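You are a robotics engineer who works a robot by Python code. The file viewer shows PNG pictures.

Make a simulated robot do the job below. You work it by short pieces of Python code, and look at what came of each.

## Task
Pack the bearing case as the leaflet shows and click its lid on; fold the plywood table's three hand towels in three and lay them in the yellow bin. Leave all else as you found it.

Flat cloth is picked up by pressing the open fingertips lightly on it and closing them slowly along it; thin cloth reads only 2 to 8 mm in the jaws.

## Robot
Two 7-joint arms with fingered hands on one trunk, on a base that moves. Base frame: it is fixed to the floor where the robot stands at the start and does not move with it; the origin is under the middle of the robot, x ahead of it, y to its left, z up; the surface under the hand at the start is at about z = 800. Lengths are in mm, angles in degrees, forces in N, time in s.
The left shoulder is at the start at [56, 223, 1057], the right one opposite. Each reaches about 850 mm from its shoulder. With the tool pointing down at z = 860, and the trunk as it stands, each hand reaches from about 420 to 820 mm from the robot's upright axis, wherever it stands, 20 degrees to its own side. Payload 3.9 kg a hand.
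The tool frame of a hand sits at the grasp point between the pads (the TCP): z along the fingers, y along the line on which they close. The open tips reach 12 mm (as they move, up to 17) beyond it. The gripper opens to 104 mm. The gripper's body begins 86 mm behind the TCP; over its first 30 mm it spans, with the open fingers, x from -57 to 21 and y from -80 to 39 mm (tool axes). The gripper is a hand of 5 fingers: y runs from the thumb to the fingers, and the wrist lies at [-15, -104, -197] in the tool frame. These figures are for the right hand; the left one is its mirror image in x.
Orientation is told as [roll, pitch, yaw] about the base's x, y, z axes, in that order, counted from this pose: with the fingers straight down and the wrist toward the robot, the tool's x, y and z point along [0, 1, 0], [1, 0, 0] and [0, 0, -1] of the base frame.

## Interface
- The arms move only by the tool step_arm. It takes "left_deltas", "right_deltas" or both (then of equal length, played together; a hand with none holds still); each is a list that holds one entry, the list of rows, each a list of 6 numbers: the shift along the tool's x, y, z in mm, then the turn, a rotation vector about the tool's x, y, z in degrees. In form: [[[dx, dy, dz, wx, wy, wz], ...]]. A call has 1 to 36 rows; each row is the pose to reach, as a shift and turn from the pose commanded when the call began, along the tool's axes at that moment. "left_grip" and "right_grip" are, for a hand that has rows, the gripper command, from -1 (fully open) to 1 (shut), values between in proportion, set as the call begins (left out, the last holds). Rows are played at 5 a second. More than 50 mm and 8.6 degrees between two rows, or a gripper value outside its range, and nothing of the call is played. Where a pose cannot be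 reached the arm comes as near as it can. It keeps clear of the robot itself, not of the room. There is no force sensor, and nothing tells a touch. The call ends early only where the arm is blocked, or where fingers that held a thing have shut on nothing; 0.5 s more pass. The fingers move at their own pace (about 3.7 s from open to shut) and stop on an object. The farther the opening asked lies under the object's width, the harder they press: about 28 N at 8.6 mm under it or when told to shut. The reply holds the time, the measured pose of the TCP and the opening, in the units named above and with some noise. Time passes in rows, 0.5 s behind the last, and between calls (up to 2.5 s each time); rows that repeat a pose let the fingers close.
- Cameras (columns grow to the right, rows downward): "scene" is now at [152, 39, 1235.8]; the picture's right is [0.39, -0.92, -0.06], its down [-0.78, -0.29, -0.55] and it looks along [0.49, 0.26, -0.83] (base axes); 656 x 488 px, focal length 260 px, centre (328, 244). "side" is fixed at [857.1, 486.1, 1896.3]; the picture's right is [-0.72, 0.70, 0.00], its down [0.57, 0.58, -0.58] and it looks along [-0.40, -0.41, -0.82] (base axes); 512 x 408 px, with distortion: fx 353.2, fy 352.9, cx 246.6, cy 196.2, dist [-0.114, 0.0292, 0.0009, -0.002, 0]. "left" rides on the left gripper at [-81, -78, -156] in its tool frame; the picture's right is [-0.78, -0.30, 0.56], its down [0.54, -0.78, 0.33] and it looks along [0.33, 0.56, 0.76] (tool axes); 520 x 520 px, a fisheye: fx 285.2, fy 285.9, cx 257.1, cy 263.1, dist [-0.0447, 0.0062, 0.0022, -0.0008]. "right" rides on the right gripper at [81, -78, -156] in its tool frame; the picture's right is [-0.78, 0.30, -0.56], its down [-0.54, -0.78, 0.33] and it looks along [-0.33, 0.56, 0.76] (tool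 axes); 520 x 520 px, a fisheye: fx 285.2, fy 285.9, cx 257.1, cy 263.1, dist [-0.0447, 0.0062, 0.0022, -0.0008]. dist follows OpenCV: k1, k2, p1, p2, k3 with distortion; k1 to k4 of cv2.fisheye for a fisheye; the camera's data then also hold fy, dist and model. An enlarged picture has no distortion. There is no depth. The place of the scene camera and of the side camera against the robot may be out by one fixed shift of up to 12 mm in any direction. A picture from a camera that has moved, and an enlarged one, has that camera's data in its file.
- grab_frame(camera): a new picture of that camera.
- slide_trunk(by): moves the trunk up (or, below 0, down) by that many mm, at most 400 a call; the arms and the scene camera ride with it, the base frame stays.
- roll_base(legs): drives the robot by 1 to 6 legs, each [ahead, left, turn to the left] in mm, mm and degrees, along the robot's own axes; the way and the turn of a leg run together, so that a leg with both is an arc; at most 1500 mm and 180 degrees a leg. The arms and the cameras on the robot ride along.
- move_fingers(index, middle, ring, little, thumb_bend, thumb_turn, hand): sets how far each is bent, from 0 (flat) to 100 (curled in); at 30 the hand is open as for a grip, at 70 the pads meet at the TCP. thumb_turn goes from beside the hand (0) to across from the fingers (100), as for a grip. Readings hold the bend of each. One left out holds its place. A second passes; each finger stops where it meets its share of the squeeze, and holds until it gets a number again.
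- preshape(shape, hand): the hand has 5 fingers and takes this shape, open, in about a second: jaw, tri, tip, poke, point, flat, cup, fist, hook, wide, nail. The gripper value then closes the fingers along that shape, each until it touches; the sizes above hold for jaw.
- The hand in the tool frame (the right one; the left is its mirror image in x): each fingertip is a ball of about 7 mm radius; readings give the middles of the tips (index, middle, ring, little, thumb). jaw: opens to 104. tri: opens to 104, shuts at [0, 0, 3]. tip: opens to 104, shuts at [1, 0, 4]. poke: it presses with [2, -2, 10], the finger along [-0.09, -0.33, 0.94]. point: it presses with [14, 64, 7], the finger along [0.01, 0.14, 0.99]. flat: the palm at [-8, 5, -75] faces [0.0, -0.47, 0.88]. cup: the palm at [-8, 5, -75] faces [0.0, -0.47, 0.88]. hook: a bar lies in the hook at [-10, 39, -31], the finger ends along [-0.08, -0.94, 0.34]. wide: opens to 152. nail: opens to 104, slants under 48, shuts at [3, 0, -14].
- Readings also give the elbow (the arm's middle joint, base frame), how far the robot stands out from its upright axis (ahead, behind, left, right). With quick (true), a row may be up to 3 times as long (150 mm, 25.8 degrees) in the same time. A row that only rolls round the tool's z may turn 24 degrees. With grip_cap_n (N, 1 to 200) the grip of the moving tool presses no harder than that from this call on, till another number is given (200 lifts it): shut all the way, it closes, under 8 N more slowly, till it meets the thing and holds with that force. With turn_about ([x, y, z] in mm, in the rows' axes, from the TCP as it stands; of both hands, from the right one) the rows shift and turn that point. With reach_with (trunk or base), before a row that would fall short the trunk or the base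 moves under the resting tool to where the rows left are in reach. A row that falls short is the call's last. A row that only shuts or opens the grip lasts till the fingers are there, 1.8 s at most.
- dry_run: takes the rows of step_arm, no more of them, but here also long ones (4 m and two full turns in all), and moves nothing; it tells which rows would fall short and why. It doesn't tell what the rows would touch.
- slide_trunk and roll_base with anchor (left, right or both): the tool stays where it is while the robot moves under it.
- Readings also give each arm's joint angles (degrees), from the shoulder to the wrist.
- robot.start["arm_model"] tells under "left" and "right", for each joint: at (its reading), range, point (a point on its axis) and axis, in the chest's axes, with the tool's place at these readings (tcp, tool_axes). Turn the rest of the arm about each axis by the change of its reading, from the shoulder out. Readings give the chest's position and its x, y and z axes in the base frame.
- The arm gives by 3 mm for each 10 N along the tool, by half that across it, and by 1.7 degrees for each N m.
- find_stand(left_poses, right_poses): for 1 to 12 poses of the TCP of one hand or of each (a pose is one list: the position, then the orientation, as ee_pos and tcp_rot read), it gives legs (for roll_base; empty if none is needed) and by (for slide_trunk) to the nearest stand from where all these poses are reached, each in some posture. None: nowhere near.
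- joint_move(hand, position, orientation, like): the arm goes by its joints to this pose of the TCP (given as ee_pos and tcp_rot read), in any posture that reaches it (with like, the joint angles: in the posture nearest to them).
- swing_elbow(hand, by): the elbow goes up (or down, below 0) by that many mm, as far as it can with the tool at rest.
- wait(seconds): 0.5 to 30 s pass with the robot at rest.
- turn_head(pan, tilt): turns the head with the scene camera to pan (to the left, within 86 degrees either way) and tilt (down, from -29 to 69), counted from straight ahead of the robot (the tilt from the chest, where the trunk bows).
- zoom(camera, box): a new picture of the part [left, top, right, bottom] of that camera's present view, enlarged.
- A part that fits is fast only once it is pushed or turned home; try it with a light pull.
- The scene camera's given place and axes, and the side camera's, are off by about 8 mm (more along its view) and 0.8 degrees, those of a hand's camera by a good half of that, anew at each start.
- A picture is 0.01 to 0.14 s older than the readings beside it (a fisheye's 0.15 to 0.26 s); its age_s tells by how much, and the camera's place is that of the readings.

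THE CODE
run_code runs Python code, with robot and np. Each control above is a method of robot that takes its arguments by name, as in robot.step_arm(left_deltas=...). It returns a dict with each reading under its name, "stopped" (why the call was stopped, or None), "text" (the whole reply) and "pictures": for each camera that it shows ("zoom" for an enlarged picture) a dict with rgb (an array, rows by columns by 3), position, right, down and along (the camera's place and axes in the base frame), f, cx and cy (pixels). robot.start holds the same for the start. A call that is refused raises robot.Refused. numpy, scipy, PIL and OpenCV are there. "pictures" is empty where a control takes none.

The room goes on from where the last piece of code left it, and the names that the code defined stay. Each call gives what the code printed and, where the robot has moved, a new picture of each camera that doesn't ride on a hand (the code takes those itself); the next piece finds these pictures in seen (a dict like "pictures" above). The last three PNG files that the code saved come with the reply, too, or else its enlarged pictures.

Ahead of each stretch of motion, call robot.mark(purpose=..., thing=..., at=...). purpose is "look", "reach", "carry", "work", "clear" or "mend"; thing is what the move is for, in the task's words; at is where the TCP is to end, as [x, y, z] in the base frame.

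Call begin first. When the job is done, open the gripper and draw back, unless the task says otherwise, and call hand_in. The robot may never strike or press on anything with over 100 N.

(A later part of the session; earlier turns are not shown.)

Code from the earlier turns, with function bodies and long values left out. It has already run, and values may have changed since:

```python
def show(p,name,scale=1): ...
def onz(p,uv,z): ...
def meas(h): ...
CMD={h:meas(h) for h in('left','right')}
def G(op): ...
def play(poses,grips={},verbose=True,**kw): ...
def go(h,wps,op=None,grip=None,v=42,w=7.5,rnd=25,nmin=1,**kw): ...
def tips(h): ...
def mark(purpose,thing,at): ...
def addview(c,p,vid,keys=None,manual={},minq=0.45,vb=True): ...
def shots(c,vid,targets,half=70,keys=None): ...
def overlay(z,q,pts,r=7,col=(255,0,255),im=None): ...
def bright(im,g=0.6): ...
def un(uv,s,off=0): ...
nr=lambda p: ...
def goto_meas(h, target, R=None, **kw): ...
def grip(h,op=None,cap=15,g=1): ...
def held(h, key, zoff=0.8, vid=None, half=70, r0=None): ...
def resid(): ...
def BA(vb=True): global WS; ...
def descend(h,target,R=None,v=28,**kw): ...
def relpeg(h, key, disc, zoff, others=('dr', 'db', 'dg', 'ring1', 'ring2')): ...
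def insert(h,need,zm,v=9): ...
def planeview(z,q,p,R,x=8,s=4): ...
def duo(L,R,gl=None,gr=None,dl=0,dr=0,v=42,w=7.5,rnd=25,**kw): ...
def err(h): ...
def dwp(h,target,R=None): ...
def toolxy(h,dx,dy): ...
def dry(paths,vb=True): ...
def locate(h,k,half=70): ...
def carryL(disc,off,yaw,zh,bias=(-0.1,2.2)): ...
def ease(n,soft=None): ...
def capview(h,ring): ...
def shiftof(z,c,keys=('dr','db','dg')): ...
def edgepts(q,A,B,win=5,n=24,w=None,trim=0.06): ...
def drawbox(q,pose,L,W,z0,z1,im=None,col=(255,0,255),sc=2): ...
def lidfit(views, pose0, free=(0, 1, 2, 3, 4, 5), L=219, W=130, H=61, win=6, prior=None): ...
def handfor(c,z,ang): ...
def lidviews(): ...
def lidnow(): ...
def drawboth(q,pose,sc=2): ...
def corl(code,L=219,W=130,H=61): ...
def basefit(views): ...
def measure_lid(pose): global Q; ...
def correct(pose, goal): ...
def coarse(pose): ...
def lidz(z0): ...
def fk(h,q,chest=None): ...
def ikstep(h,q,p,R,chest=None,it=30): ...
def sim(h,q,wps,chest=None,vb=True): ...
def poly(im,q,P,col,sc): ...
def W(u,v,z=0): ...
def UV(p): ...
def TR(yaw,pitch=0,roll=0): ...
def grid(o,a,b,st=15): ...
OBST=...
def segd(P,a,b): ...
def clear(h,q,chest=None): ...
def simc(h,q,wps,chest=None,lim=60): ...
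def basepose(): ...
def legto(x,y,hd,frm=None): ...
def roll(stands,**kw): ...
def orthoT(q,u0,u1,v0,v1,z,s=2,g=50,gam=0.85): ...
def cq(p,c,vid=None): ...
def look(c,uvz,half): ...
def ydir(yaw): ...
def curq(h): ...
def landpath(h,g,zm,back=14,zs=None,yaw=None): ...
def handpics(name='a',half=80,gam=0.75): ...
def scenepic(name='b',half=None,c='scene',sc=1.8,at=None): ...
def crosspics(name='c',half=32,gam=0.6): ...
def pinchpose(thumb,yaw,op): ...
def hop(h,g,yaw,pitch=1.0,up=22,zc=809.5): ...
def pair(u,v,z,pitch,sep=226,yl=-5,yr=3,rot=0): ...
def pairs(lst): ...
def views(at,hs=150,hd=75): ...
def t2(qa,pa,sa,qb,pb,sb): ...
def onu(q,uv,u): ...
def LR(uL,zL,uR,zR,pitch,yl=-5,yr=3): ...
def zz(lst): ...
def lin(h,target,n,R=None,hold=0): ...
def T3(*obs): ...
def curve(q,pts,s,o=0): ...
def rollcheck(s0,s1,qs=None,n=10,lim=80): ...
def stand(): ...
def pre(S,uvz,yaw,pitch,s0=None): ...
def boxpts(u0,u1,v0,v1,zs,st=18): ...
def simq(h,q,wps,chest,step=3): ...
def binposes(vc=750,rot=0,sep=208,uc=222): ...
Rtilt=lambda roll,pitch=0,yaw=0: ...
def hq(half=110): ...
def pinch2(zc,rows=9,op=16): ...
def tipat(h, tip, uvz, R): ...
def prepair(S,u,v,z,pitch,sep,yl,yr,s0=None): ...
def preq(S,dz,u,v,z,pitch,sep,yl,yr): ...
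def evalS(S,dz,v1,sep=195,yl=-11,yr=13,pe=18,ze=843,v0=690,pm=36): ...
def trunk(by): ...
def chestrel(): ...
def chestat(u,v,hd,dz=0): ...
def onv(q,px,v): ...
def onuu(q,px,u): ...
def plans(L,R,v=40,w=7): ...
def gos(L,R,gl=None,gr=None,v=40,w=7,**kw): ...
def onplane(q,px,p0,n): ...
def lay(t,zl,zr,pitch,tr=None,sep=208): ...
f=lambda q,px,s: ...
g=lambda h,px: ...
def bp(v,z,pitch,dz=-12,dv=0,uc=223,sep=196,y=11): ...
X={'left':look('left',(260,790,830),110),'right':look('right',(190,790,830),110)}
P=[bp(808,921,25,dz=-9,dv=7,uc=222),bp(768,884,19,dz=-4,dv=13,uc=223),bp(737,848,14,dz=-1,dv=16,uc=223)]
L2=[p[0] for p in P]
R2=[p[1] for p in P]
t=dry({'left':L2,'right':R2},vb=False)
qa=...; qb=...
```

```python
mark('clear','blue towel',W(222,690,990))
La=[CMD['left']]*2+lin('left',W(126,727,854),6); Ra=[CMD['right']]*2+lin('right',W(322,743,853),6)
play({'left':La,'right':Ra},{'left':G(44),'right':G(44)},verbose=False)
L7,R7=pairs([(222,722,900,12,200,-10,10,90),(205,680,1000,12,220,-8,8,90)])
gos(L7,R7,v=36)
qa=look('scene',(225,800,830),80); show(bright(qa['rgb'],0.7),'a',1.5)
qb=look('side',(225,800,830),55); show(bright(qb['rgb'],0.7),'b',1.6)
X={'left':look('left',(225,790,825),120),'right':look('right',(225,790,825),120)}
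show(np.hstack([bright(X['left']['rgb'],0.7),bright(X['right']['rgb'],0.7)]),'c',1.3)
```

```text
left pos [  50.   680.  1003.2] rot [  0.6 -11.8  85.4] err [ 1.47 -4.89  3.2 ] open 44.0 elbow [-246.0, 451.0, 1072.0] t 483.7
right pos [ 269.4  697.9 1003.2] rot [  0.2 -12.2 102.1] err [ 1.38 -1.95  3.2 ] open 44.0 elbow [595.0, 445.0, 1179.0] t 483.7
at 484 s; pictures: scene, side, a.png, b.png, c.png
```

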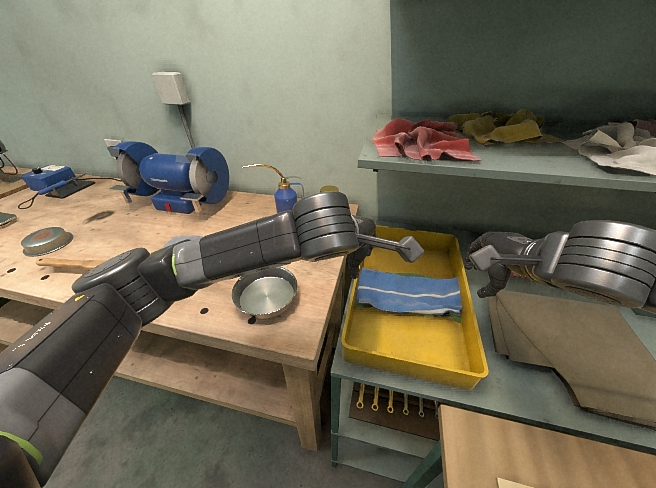

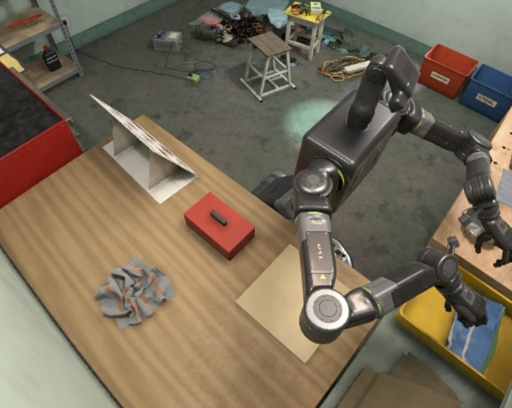

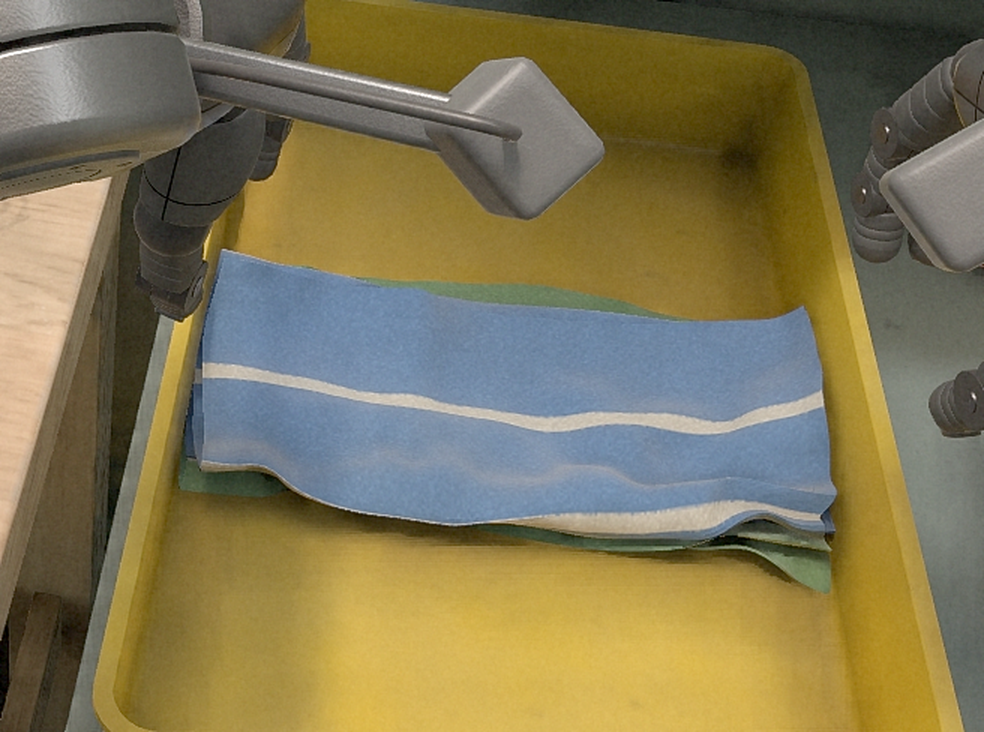

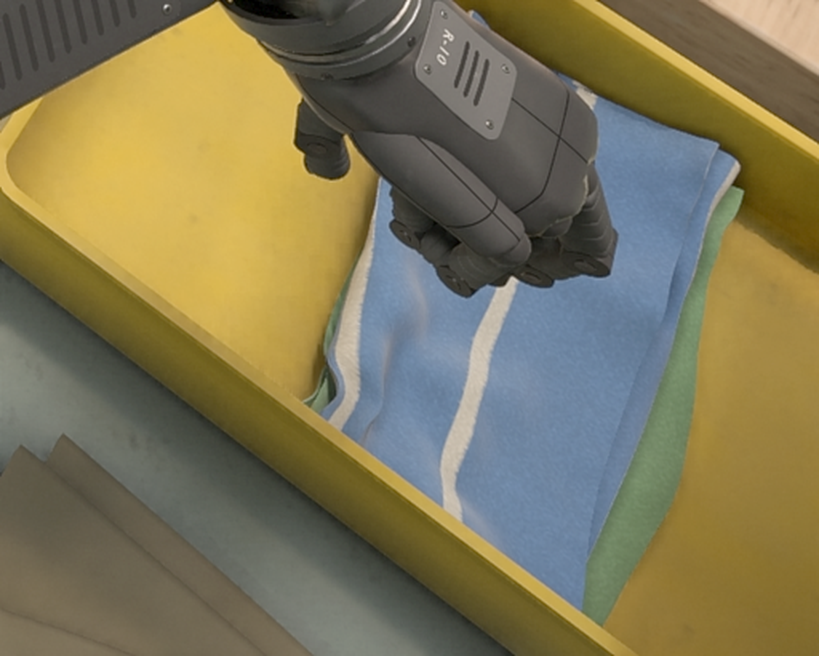

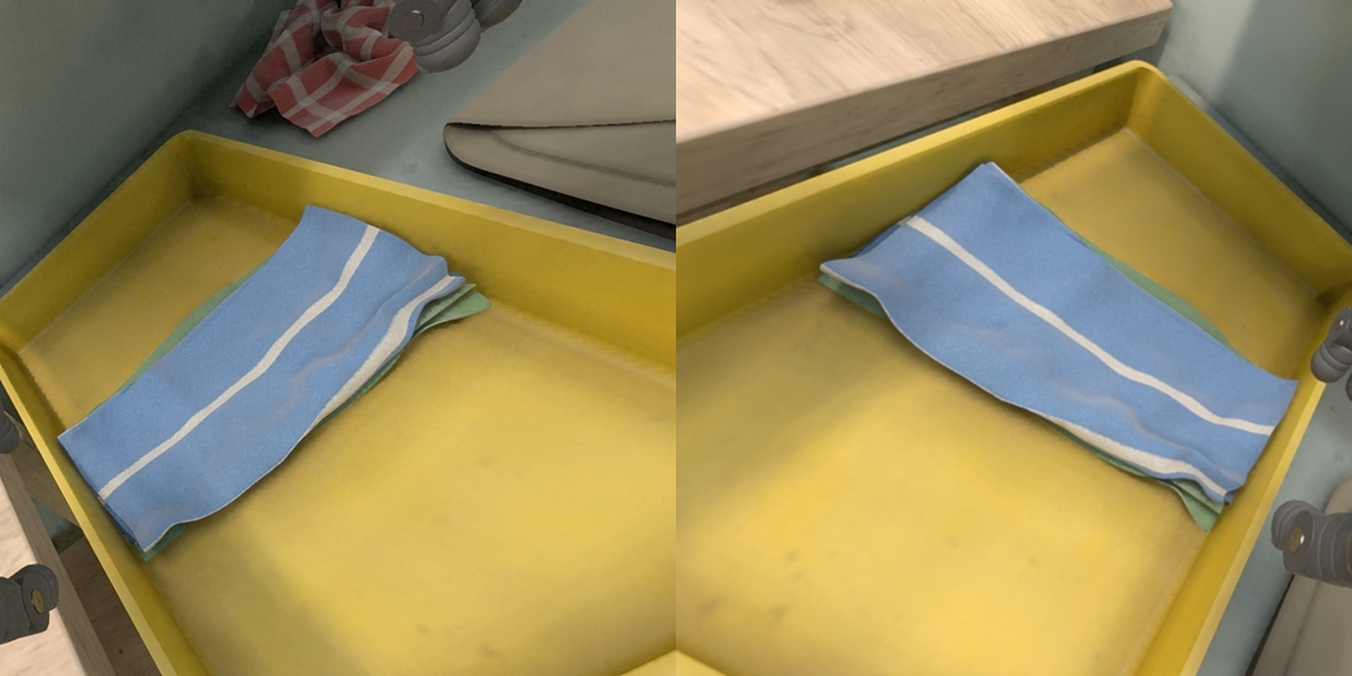

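```python
T3((qa,(222,250),1.5,0),(X['left'],(58,437),1.3,0),(X['right'],(992,162),1.3,676))
T3((qa,(804,306),1.5,0),(X['left'],(306,206),1.3,0),(X['right'],(1298,380),1.3,676))
T3((qa,(202,467),1.5,0),(X['left'],(143,550),1.3,0),(X['right'],(820,268),1.3,676))
print([UV(onz(qa,un(p,1.5,0),832)).round()[:2] for p in [(450,525),(650,540),(500,303)]])
for A in [(165,110,-12),(165,60,-8),(165,140,-20),(165,100,-25)]:
    ch=chestat(*A); res=[]
    for h,w in [('left',[(W(775,-25,900),TR(-20,0)),(W(785,-28,808),TR(-20,0)),(W(930,100,1215),TR(-16,30)),(W(660,140,830),TR(-16,0))]),('right',[(W(775,-175,900),TR(12,0)),(W(785,-170,808),TR(12,0)),(W(905,-100,1215),TR(0,30)),(W(632,-60,830),TR(0,0))])]:
        qs,em,qm,wo=simq(h,curq(h),w,ch); res.append((h,round(em),round(qm),{k:c for k,c in wo.items() if c[0]<70},UV(fk(h,qs[1],ch)[2][3]).round()))
    print(A,res); rollcheck(stand(),A,n=12,lim=70)
```

```text
[ 98.4 821.8 851.3] [2.8, 1.9, 1.8]
[355.1 859.3 834.8] [3.9, 0.9, 3.4]
[104.8 706.4 840.9] [4.4, 3.0, 1.5]
[array([207., 703.]), array([283., 713.]), array([226., 832.])]
(165, 110, -12) [('left', 0, 26, {}, array([ 528.,  276., 1024.])), ('right', 0, 7, {'leaflet': (-17, 'fore'), 'case': (38, 'thumb')}, array([ 409., -293., 1093.]))]
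left [ 674.   50. 1004.] {'items': (63, 'elbow')}
right [ 628. -165. 1003.] {'leaflet': (41, 'elbow')}
(165, 60, -8) [('left', 0, 27, {}, array([ 515.,  268., 1021.])), ('right', 0, 22, {'leaflet': (-37, 'fore'), 'case': (38, 'thumb')}, array([ 429., -339., 1097.]))]
left [ 677.   36. 1004.] {'items': (63, 'elbow')}
right [ 646. -182. 1003.] {'leaflet': (42, 'elbow')}
(165, 140, -20) [('left', 0, 26, {}, array([ 555.,  292., 1021.])), ('right', 25, 1, {'leaflet': (21, 'fore'), 'case': (38, 'thumb')}, array([ 378., -253., 1084.]))]
left [ 660.   10. 1004.] {'items': (63, 'elbow')}
right [ 585. -196. 1003.] {'leaflet': (44, 'elbow')}
(165, 100, -25) [('left', 0, 20, {}, array([ 573.,  300., 1015.])), ('right', 76, 1, {'leaflet': (-6, 'fore'), 'case': (38, 'thumb')}, array([ 379., -265., 1109.]))]
left [ 647.  -73. 1004.] {'items': (63, 'elbow')}
right [ 554. -272. 1003.] {'leaflet': (1, 'palm')}
at 484 s; pictures: none, as the robot has not moved
```

```python
for A in [(165,150,-12),(165,170,-14),(165,130,-8),(165,190,-15)]:
    ch=chestat(*A); res=[]
    for h,w in [('left',[(W(775,-25,900),TR(-15,0)),(W(785,-28,808),TR(-15,0)),(W(790,130,870),TR(-25,10)),(W(925,150,1215),TR(-14,30)),(W(660,175,830),TR(-14,0))]),('right',[(W(700,-110,900),TR(0,0)),(W(740,-90,808),TR(0,0)),(W(905,-55,1215),TR(2,30)),(W(640,-30,830),TR(2,0))])]:
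        qs,em,qm,wo=simq(h,curq(h),w,ch); res.append((h,round(em),round(qm),{k:c for k,c in wo.items() if c[0]<70},UV(fk(h,qs[1],ch)[2][3]).round()))
    print(A,res); rollcheck(stand(),A,n=12,lim=70)
U=np.array([UV(p) for p in OBST['leaflet']]); print(U[U[:,2]>1050].min(0),U[U[:,2]>1050].max(0))
```

```text
(165, 150, -12) [('left', 0, 20, {}, array([ 520.,  264., 1034.])), ('right', 0, 22, {'leaflet': (29, 'elbow'), 'case': (43, 'cuff')}, array([ 398., -270., 1097.]))]
left [ 674.   90. 1004.] {'items': (63, 'elbow')}
right [ 628. -125. 1003.] {'leaflet': (48, 'elbow')}
(165, 170, -14) [('left', 0, 19, {}, array([ 523.,  266., 1037.])), ('right', 0, 16, {'leaflet': (44, 'elbow'), 'case': (43, 'cuff')}, array([ 387., -253., 1097.]))]
left [ 671.   93. 1004.] {'items': (63, 'elbow')}
right [ 618. -121. 1003.] {'leaflet': (50, 'elbow')}
(165, 130, -8) [('left', 0, 18, {}, array([ 508.,  256., 1036.])), ('right', 0, 23, {'leaflet': (10, 'fore'), 'case': (43, 'cuff')}, array([ 415., -290., 1099.]))]
left [ 677.  106. 1004.] {'items': (63, 'elbow')}
right [ 646. -112. 1003.] {'leaflet': (43, 'elbow')}
(165, 190, -15) [('left', 0, 16, {}, array([ 519.,  263., 1043.])), ('right', 0, 11, {'leaflet': (58, 'elbow'), 'case': (43, 'cuff')}, array([ 379., -238., 1098.]))]
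left [ 670.  104. 1004.] {'items': (63, 'elbow')}
right [ 613. -108. 1003.] {'leaflet': (55, 'elbow')}
[ 483.5  -722.   1054.85] [ 490. -298. 1068.]
at 484 s; pictures: none, as the robot has not moved
```

```python
A=(165,185,-15)
mark('reach','grey towel',W(785,-28,808))
roll([A])
qa=look('scene',(830,-90,815),60); show(bright(qa['rgb'],0.9),'a',1.5)
X={'left':look('left',(800,-50,810),75),'right':look('right',(800,-50,810),75)}
show(np.hstack([bright(X['left']['rgb'],0.9),bright(X['right']['rgb'],0.9)]),'c',1.3)
print(stand())
```

```text
legs [[25.5, 8.7, -105.8]] -> [149.8 190.9  -9.7] uv [162.44 180.27   0.  ] stopped None
left pos [ 663.8  154.8 1002.6] rot [  0.6 -11.7 -19.1] err [-5.09 -0.2   3.21] open 44.0 elbow [515.0, 499.0, 1072.0] t 488.5
right pos [ 626.2  -61.6 1002.4] rot [  0.2 -12.2  -2.3] err [-2.23 -0.85  3.2 ] open 44.0 elbow [300.0, -314.0, 1179.0] t 488.5
(np.float64(162.43722395756956), np.float64(180.26923828806287), np.float64(-13.6))
at 488 s; pictures: scene, side, a.png, c.png
```

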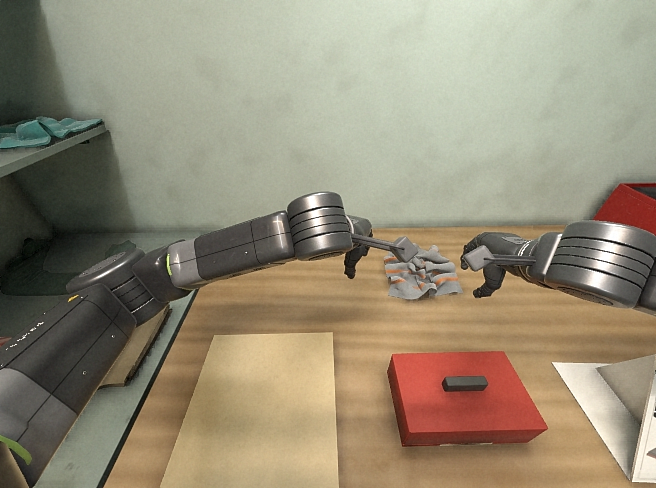

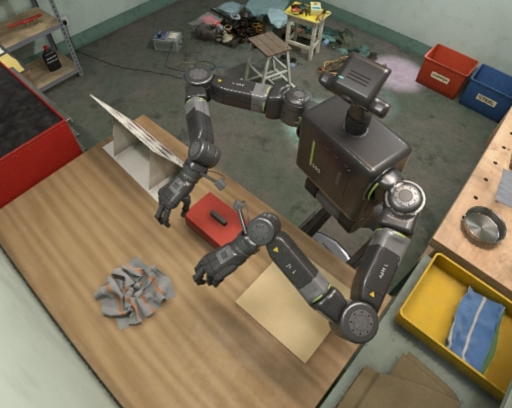

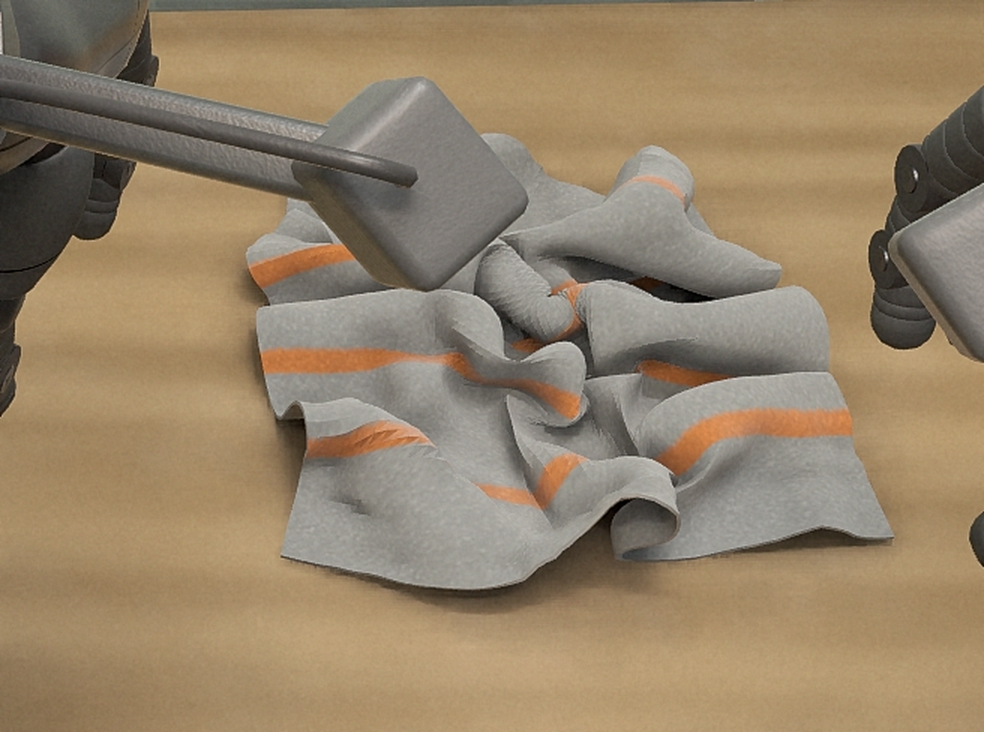

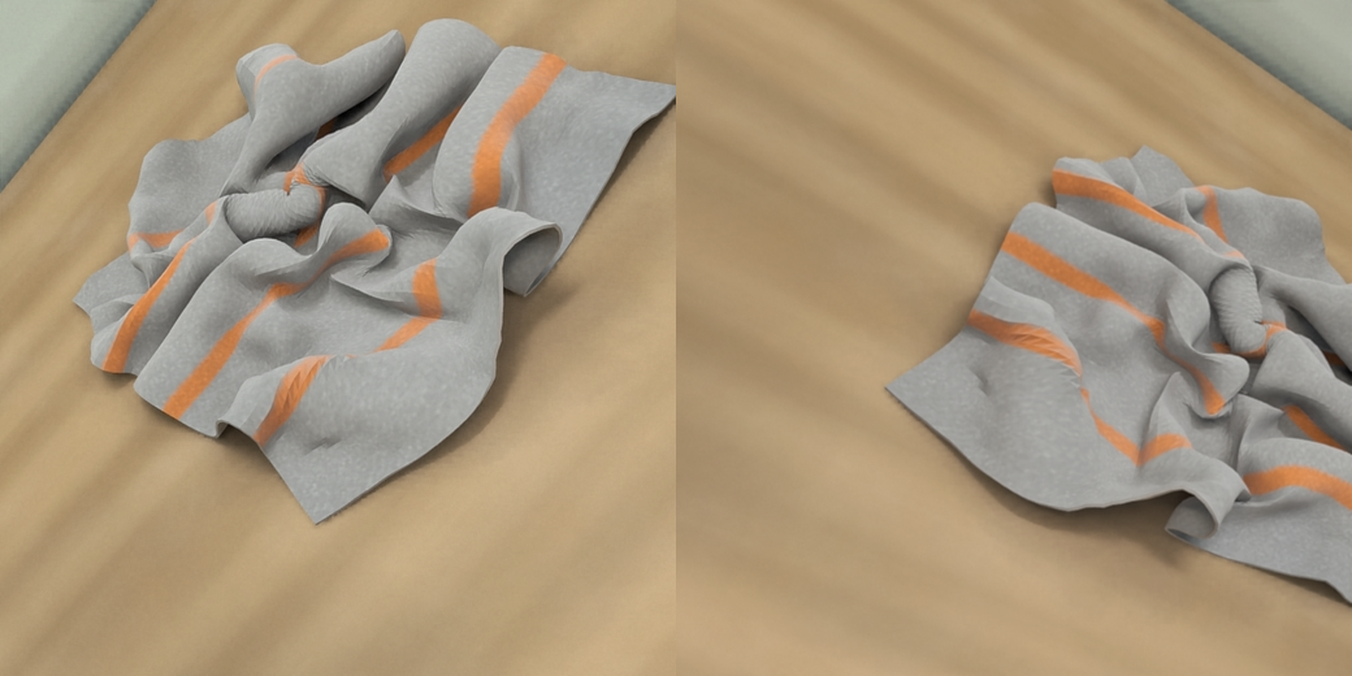

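```python
print('corner L');T3((qa,(281,556),1.5,0),(X['left'],(316,524),1.3,0),(X['right'],(884,388),1.3,676))
print('st1 L');T3((qa,(306,451),1.5,0),(X['left'],(257,438),1.3,0),(X['right'],(969,317),1.3,676))
print('st2 L');T3((qa,(262,363),1.5,0),(X['left'],(172,414),1.3,0),(X['right'],(1006,241),1.3,676))
print('st3 L');T3((qa,(254,277),1.5,0),(X['left'],(112,371),1.3,0),(X['right'],(1053,183),1.3,676))
print('dimple');T3((qa,(357,505),1.5,0),(X['left'],(328,445),1.3,0),(X['right'],(985,378),1.3,676))
print('st1 top');T3((qa,(392,430),1.5,0),(X['left'],(305,368),1.3,0),(X['right'],(1050,338),1.3,676))
print('edge');T3((qa,(500,588),1.5,0),(X['left'],(492,385),1.3,0),(X['right'],(1068,510),1.3,676))
print('corner R');T3((qa,(893,540),1.5,0),(X['left'],(678,86),1.3,0))
print([UV(onz(qa,un(p,1.5,0),805)).round()[:2] for p in [(281,556),(350,571),(400,582),(306,451),(893,540)]])
print('board',[UV(onz(cq(seen['scene'],'scene'),np.array(p,float),809)).round()[:2] for p in [(213,335),(333,333)]])
```

```text
corner L
[752.9   1.9 800.3] [1.0, 0.8, 0.7]
st1 L
[782.9 -10.7 820.4] [1.9, 2.0, 0.9]
st2 L
[836.4  -7.6 808.6] [1.2, 0.8, 1.0]
st3 L
[878.3 -12.  812.3] [0.7, 0.6, 0.2]
dimple
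[765.4 -24.9 811.5] [1.5, 0.9, 2.4]
st1 top
[775.1 -36.8 838.1] [2.6, 2.0, 1.6]
edge
[736.5 -71.2 801. ] [3.4, 2.8, 1.8]
corner R
[ 758.1 -210.8  795.4] [1.3, 1.3]
[array([748.,   3.]), array([741., -18.]), array([736., -34.]), array([795., -15.]), array([ 749., -203.])]
board [array([636., 441.]), array([634., 157.])]
at 488 s; pictures: none, as the robot has not moved
```

```python
Lw=[(W(770,-25,885),TR(-20,3)),(W(783,-36,855),TR(-20,0)),(W(783,-36,817),TR(-20,0))]
Rw=[(W(665,-225,1000),TR(-2,10))]
simc('left',curq('left'),Lw); simc('right',curq('right'),Rw,lim=90)
t=dry({'left':Lw,'right':Rw},vb=False); print(t[:300])
```

```text
l [770. -25. 885.] err 0/0 0 elb [ 538.  302. 1058.] q [ 73   0 -71  59  33 -69  53] {}
l [783. -36. 855.] err 0/0 0 elb [ 527.  269. 1060.] q [ 73  -6 -71  45  35 -63  47] {}
l [783. -36. 817.] err 0/0 0 elb [ 518.  261. 1046.] q [ 71  -8 -72  40  34 -58  47] {}
r [ 665. -225. 1000.] err 0/0 0 elb [ 247. -350. 1176.] q [  98   60  -94  100 -114   50 -142] {'leaflet': (68, 'wrist')}
every row is in reach
left fingertips at the last pose, as now bent (base frame): [[803.0, 1.0, 815.0], [808.0, 19.0, 815.0], [778.0, 44.0, 875.0], [780.0, 54.0, 882.0], [749.0, 27.0, 816.0]]
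right fingertips at the last pose, as now bent (base frame): [[706.0, -171.0, 1005.0], [706.0, -188.0, 1005.
at 488 s; pictures: scene, side
```

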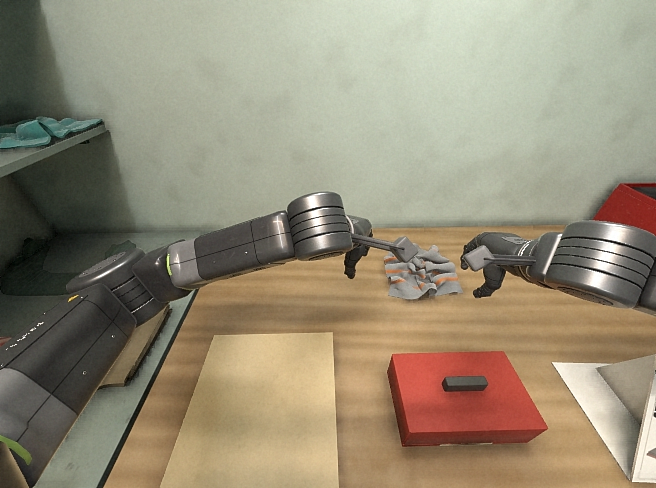

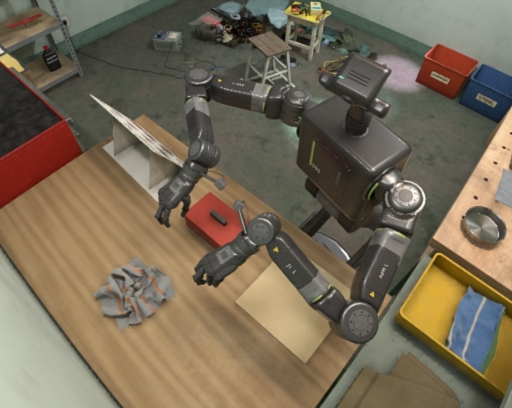

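```python
Rw=[(W(618,-178,1003),TR(-6,12))]
t=dry({'left':Lw,'right':Rw},vb=False); print(t[:40])
if 'every row' in t:
    duo(Lw,Rw,gl=G(38),gr=G(43),dl=1,v=34,rnd=15)
    print(np.round([UV(t) for t in tips('left')],0).tolist())
    X={'left':look('left',(783,-36,822),100),'right':look('right',(783,-36,822),45)}
    show(np.hstack([bright(X['left']['rgb'],0.9),bright(X['right']['rgb'],0.9)]),'c',1.3)
```

```text
every row is in reach
left fingertips at
left pos [777.4  17.8 819.2] rot [  0.6   0.2 -16.5] err [-6.24  0.46  2.2 ] open 38.9 elbow [508.0, 307.0, 1066.0] t 491.4
right pos [ 626.6 -136.4 1006.3] rot [  0.2 -12.1  -1.8] err [-2.08 -0.85  3.3 ] open 43.3 elbow [247.0, -338.0, 1175.0] t 491.4
[[799.0, -52.0, 815.0], [804.0, -36.0, 815.0], [779.0, -10.0, 876.0], [782.0, 1.0, 882.0], [751.0, -25.0, 816.0]]
at 491 s; pictures: scene, side, c.png
```

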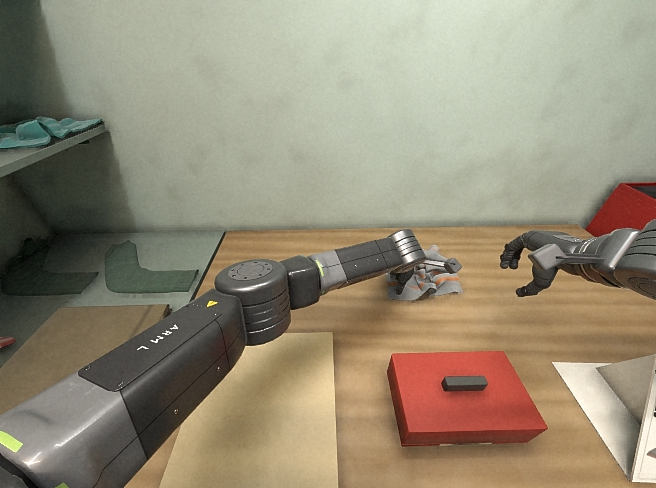

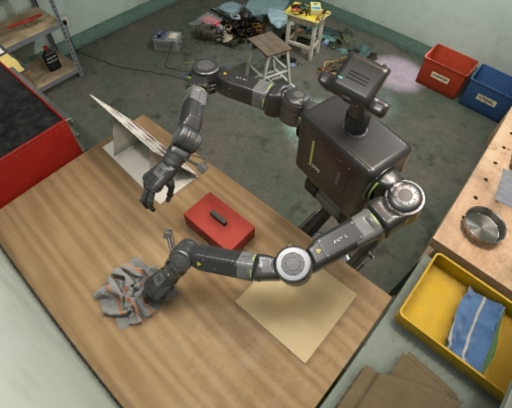

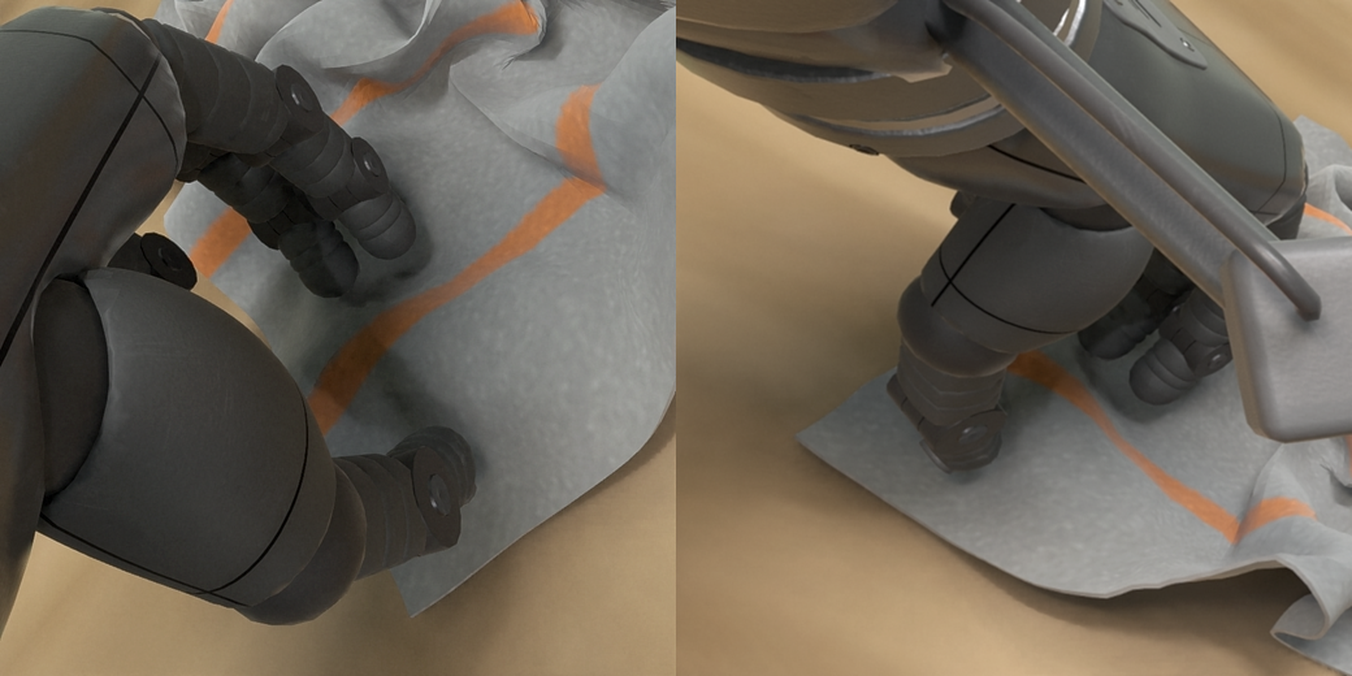

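```python
play({'left':lin('left',W(783,-36,807.5),2,hold=1)})
play({'left':[CMD['left']]*8},{'left':G(16)},verbose=False,grip_cap_n=7)
play({'left':[CMD['left']]*5},{'left':1},grip_cap_n=20)
print(np.round([UV(t) for t in tips('left')],0).tolist())
X={'left':look('left',(778,-36,815),100),'right':look('right',(778,-36,815),45)}
show(np.hstack([bright(X['left']['rgb'],0.9),bright(X['right']['rgb'],0.9)]),'c',1.3)
```

```text
left pos [778.4  18.3 812.5] rot [  0.6   0.1 -16.5] err [-5.24  0.96  5.  ] open 39.2 elbow [506.0, 304.0, 1062.0] t 492.4
left pos [778.1  17.6 812.1] rot [  0.6   0.  -16.6] err [-5.54  0.26  4.6 ] open 4.8 elbow [506.0, 304.0, 1062.0] t 496.7
[[782.0, -45.0, 808.0], [787.0, -31.0, 809.0], [782.0, -11.0, 877.0], [784.0, 1.0, 883.0], [772.0, -33.0, 811.0]]
at 497 s; pictures: scene, side, c.png
```

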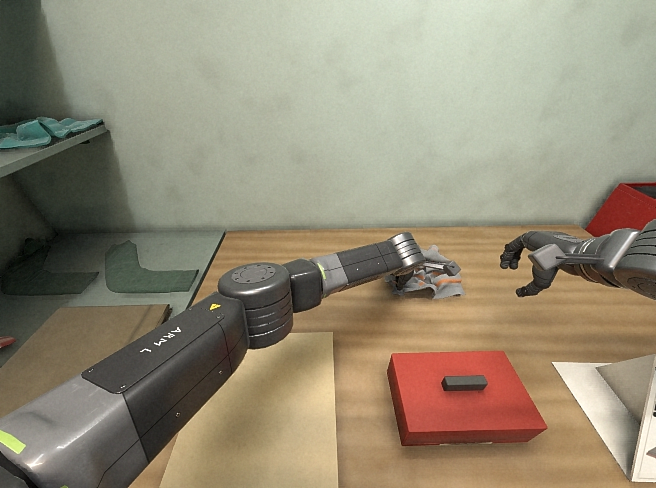

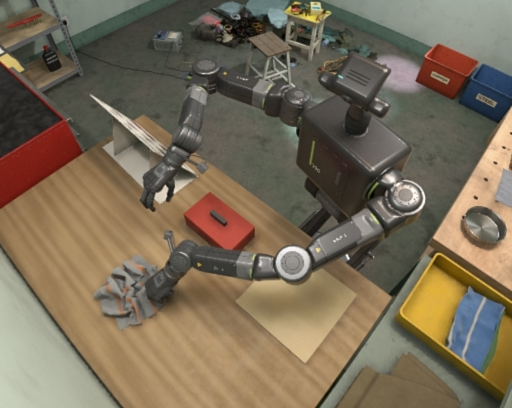

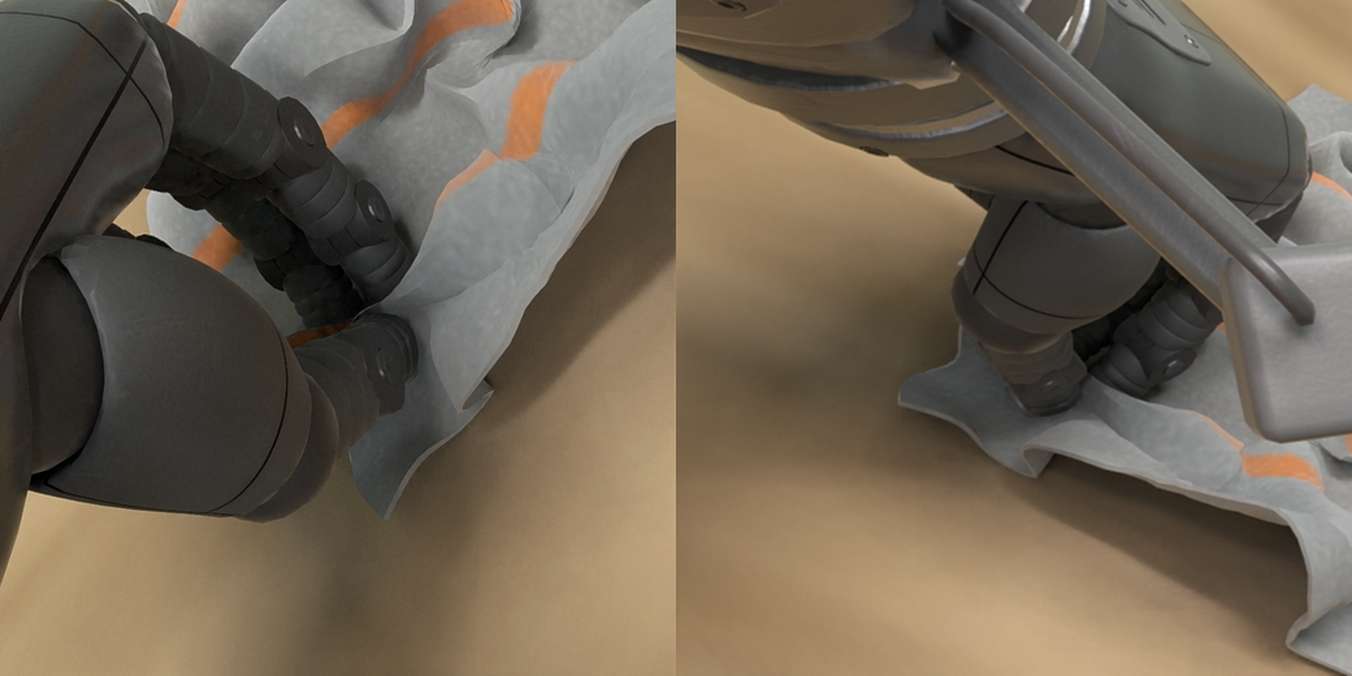

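```python
mark('carry','grey towel',W(810,135,855))
go('left',[(W(785,-20,845),TR(-20,4)),(W(810,135,855),TR(-22,8))],v=30)
qa=look('scene',(790,-10,815),75); show(bright(qa['rgb'],0.9),'a',1.5)
r2=look('right',(770,-70,810),75); show(bright(r2['rgb'],0.9),'c',1.4)
qb=look('side',(800,-10,815),55); show(bright(qb['rgb'],0.9),'b',1.6)
```

```text
left pos [793.7 190.2 859.4] rot [  0.7  -7.7 -18.7] err [-5.24  0.42  4.4 ] open 3.3 elbow [514.0, 501.0, 1072.0] t 498.9
at 499 s; pictures: scene, side, a.png, c.png, b.png
```

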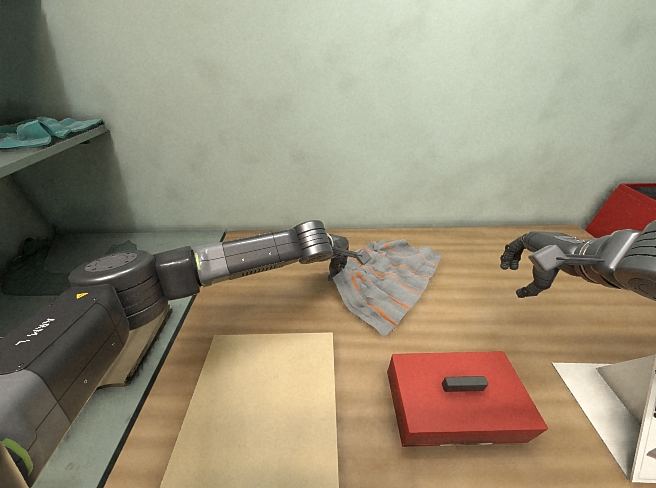

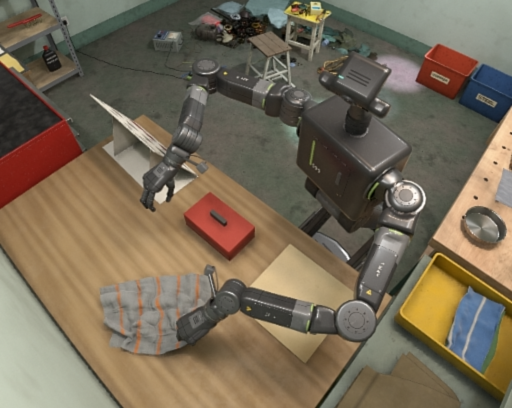

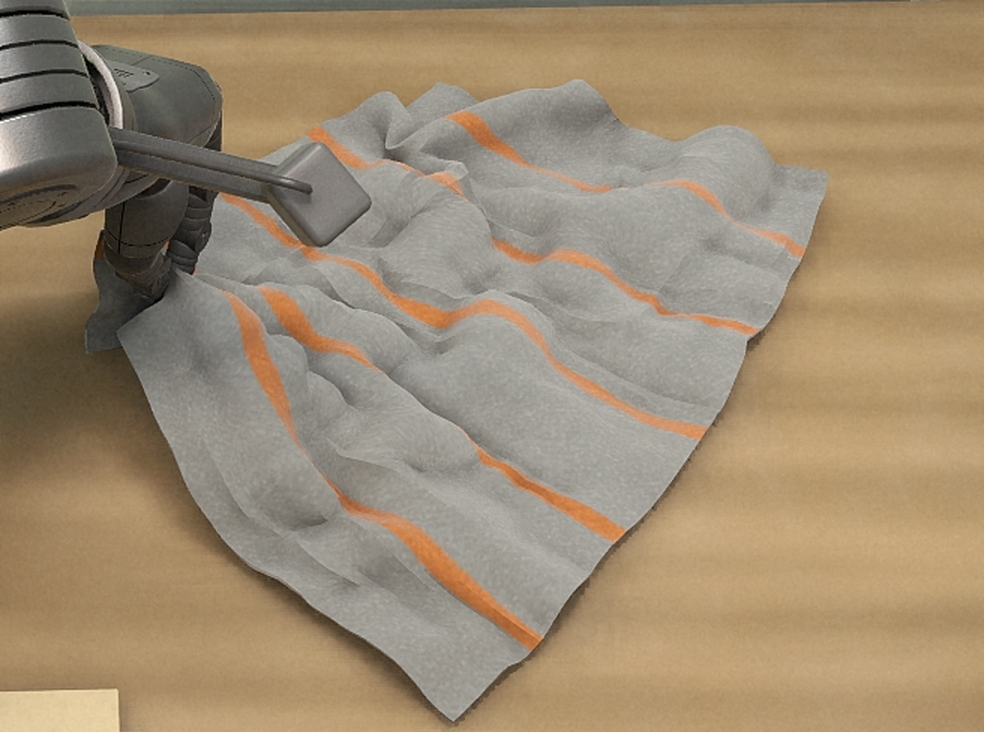

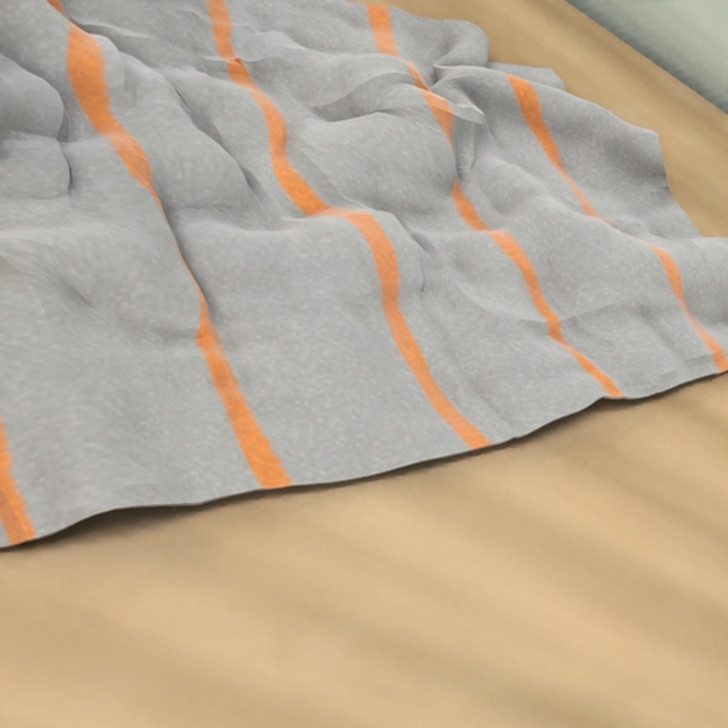

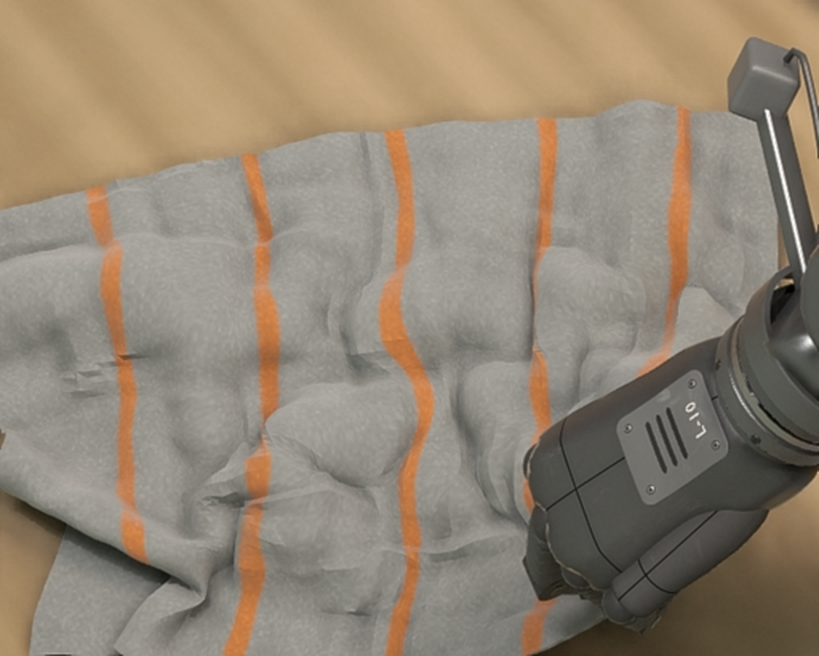

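```python
print([UV(onz(qa,un(p,1.5,0),805)).round()[:2] for p in [(453,720),(535,644),(621,535),(704,433),(755,331),(802,252),(827,172)]])
mark('work','grey towel',W(728,200,822))
go('left',[(W(775,172,848),TR(-20,6)),(W(728,200,824),TR(-18,4))],v=26)
qa=look('scene',(790,50,815),85); show(bright(qa['rgb'],0.9),'a',1.5)
qb=look('side',(800,50,815),70); show(bright(qb['rgb'],0.9),'b',1.8)
r2=look('right',(790,60,810),110); l2=look('left',(790,120,810),170)
show(np.hstack([bright(l2['rgb'],0.9),bright(r2['rgb'],0.9)]),'c',1.3)
```

```text
[array([623.,  38.]), array([653.,   1.]), array([702., -44.]), array([753., -92.]), array([ 811., -133.]), array([ 861., -171.]), array([ 917., -203.])]
left pos [708.1 250.7 828.7] rot [  0.6  -4.1 -14.3] err [-4.61  1.65  4.7 ] open 3.3 elbow [480.0, 571.0, 1060.0] t 500.6
at 501 s; pictures: scene, side, a.png, b.png, c.png
```

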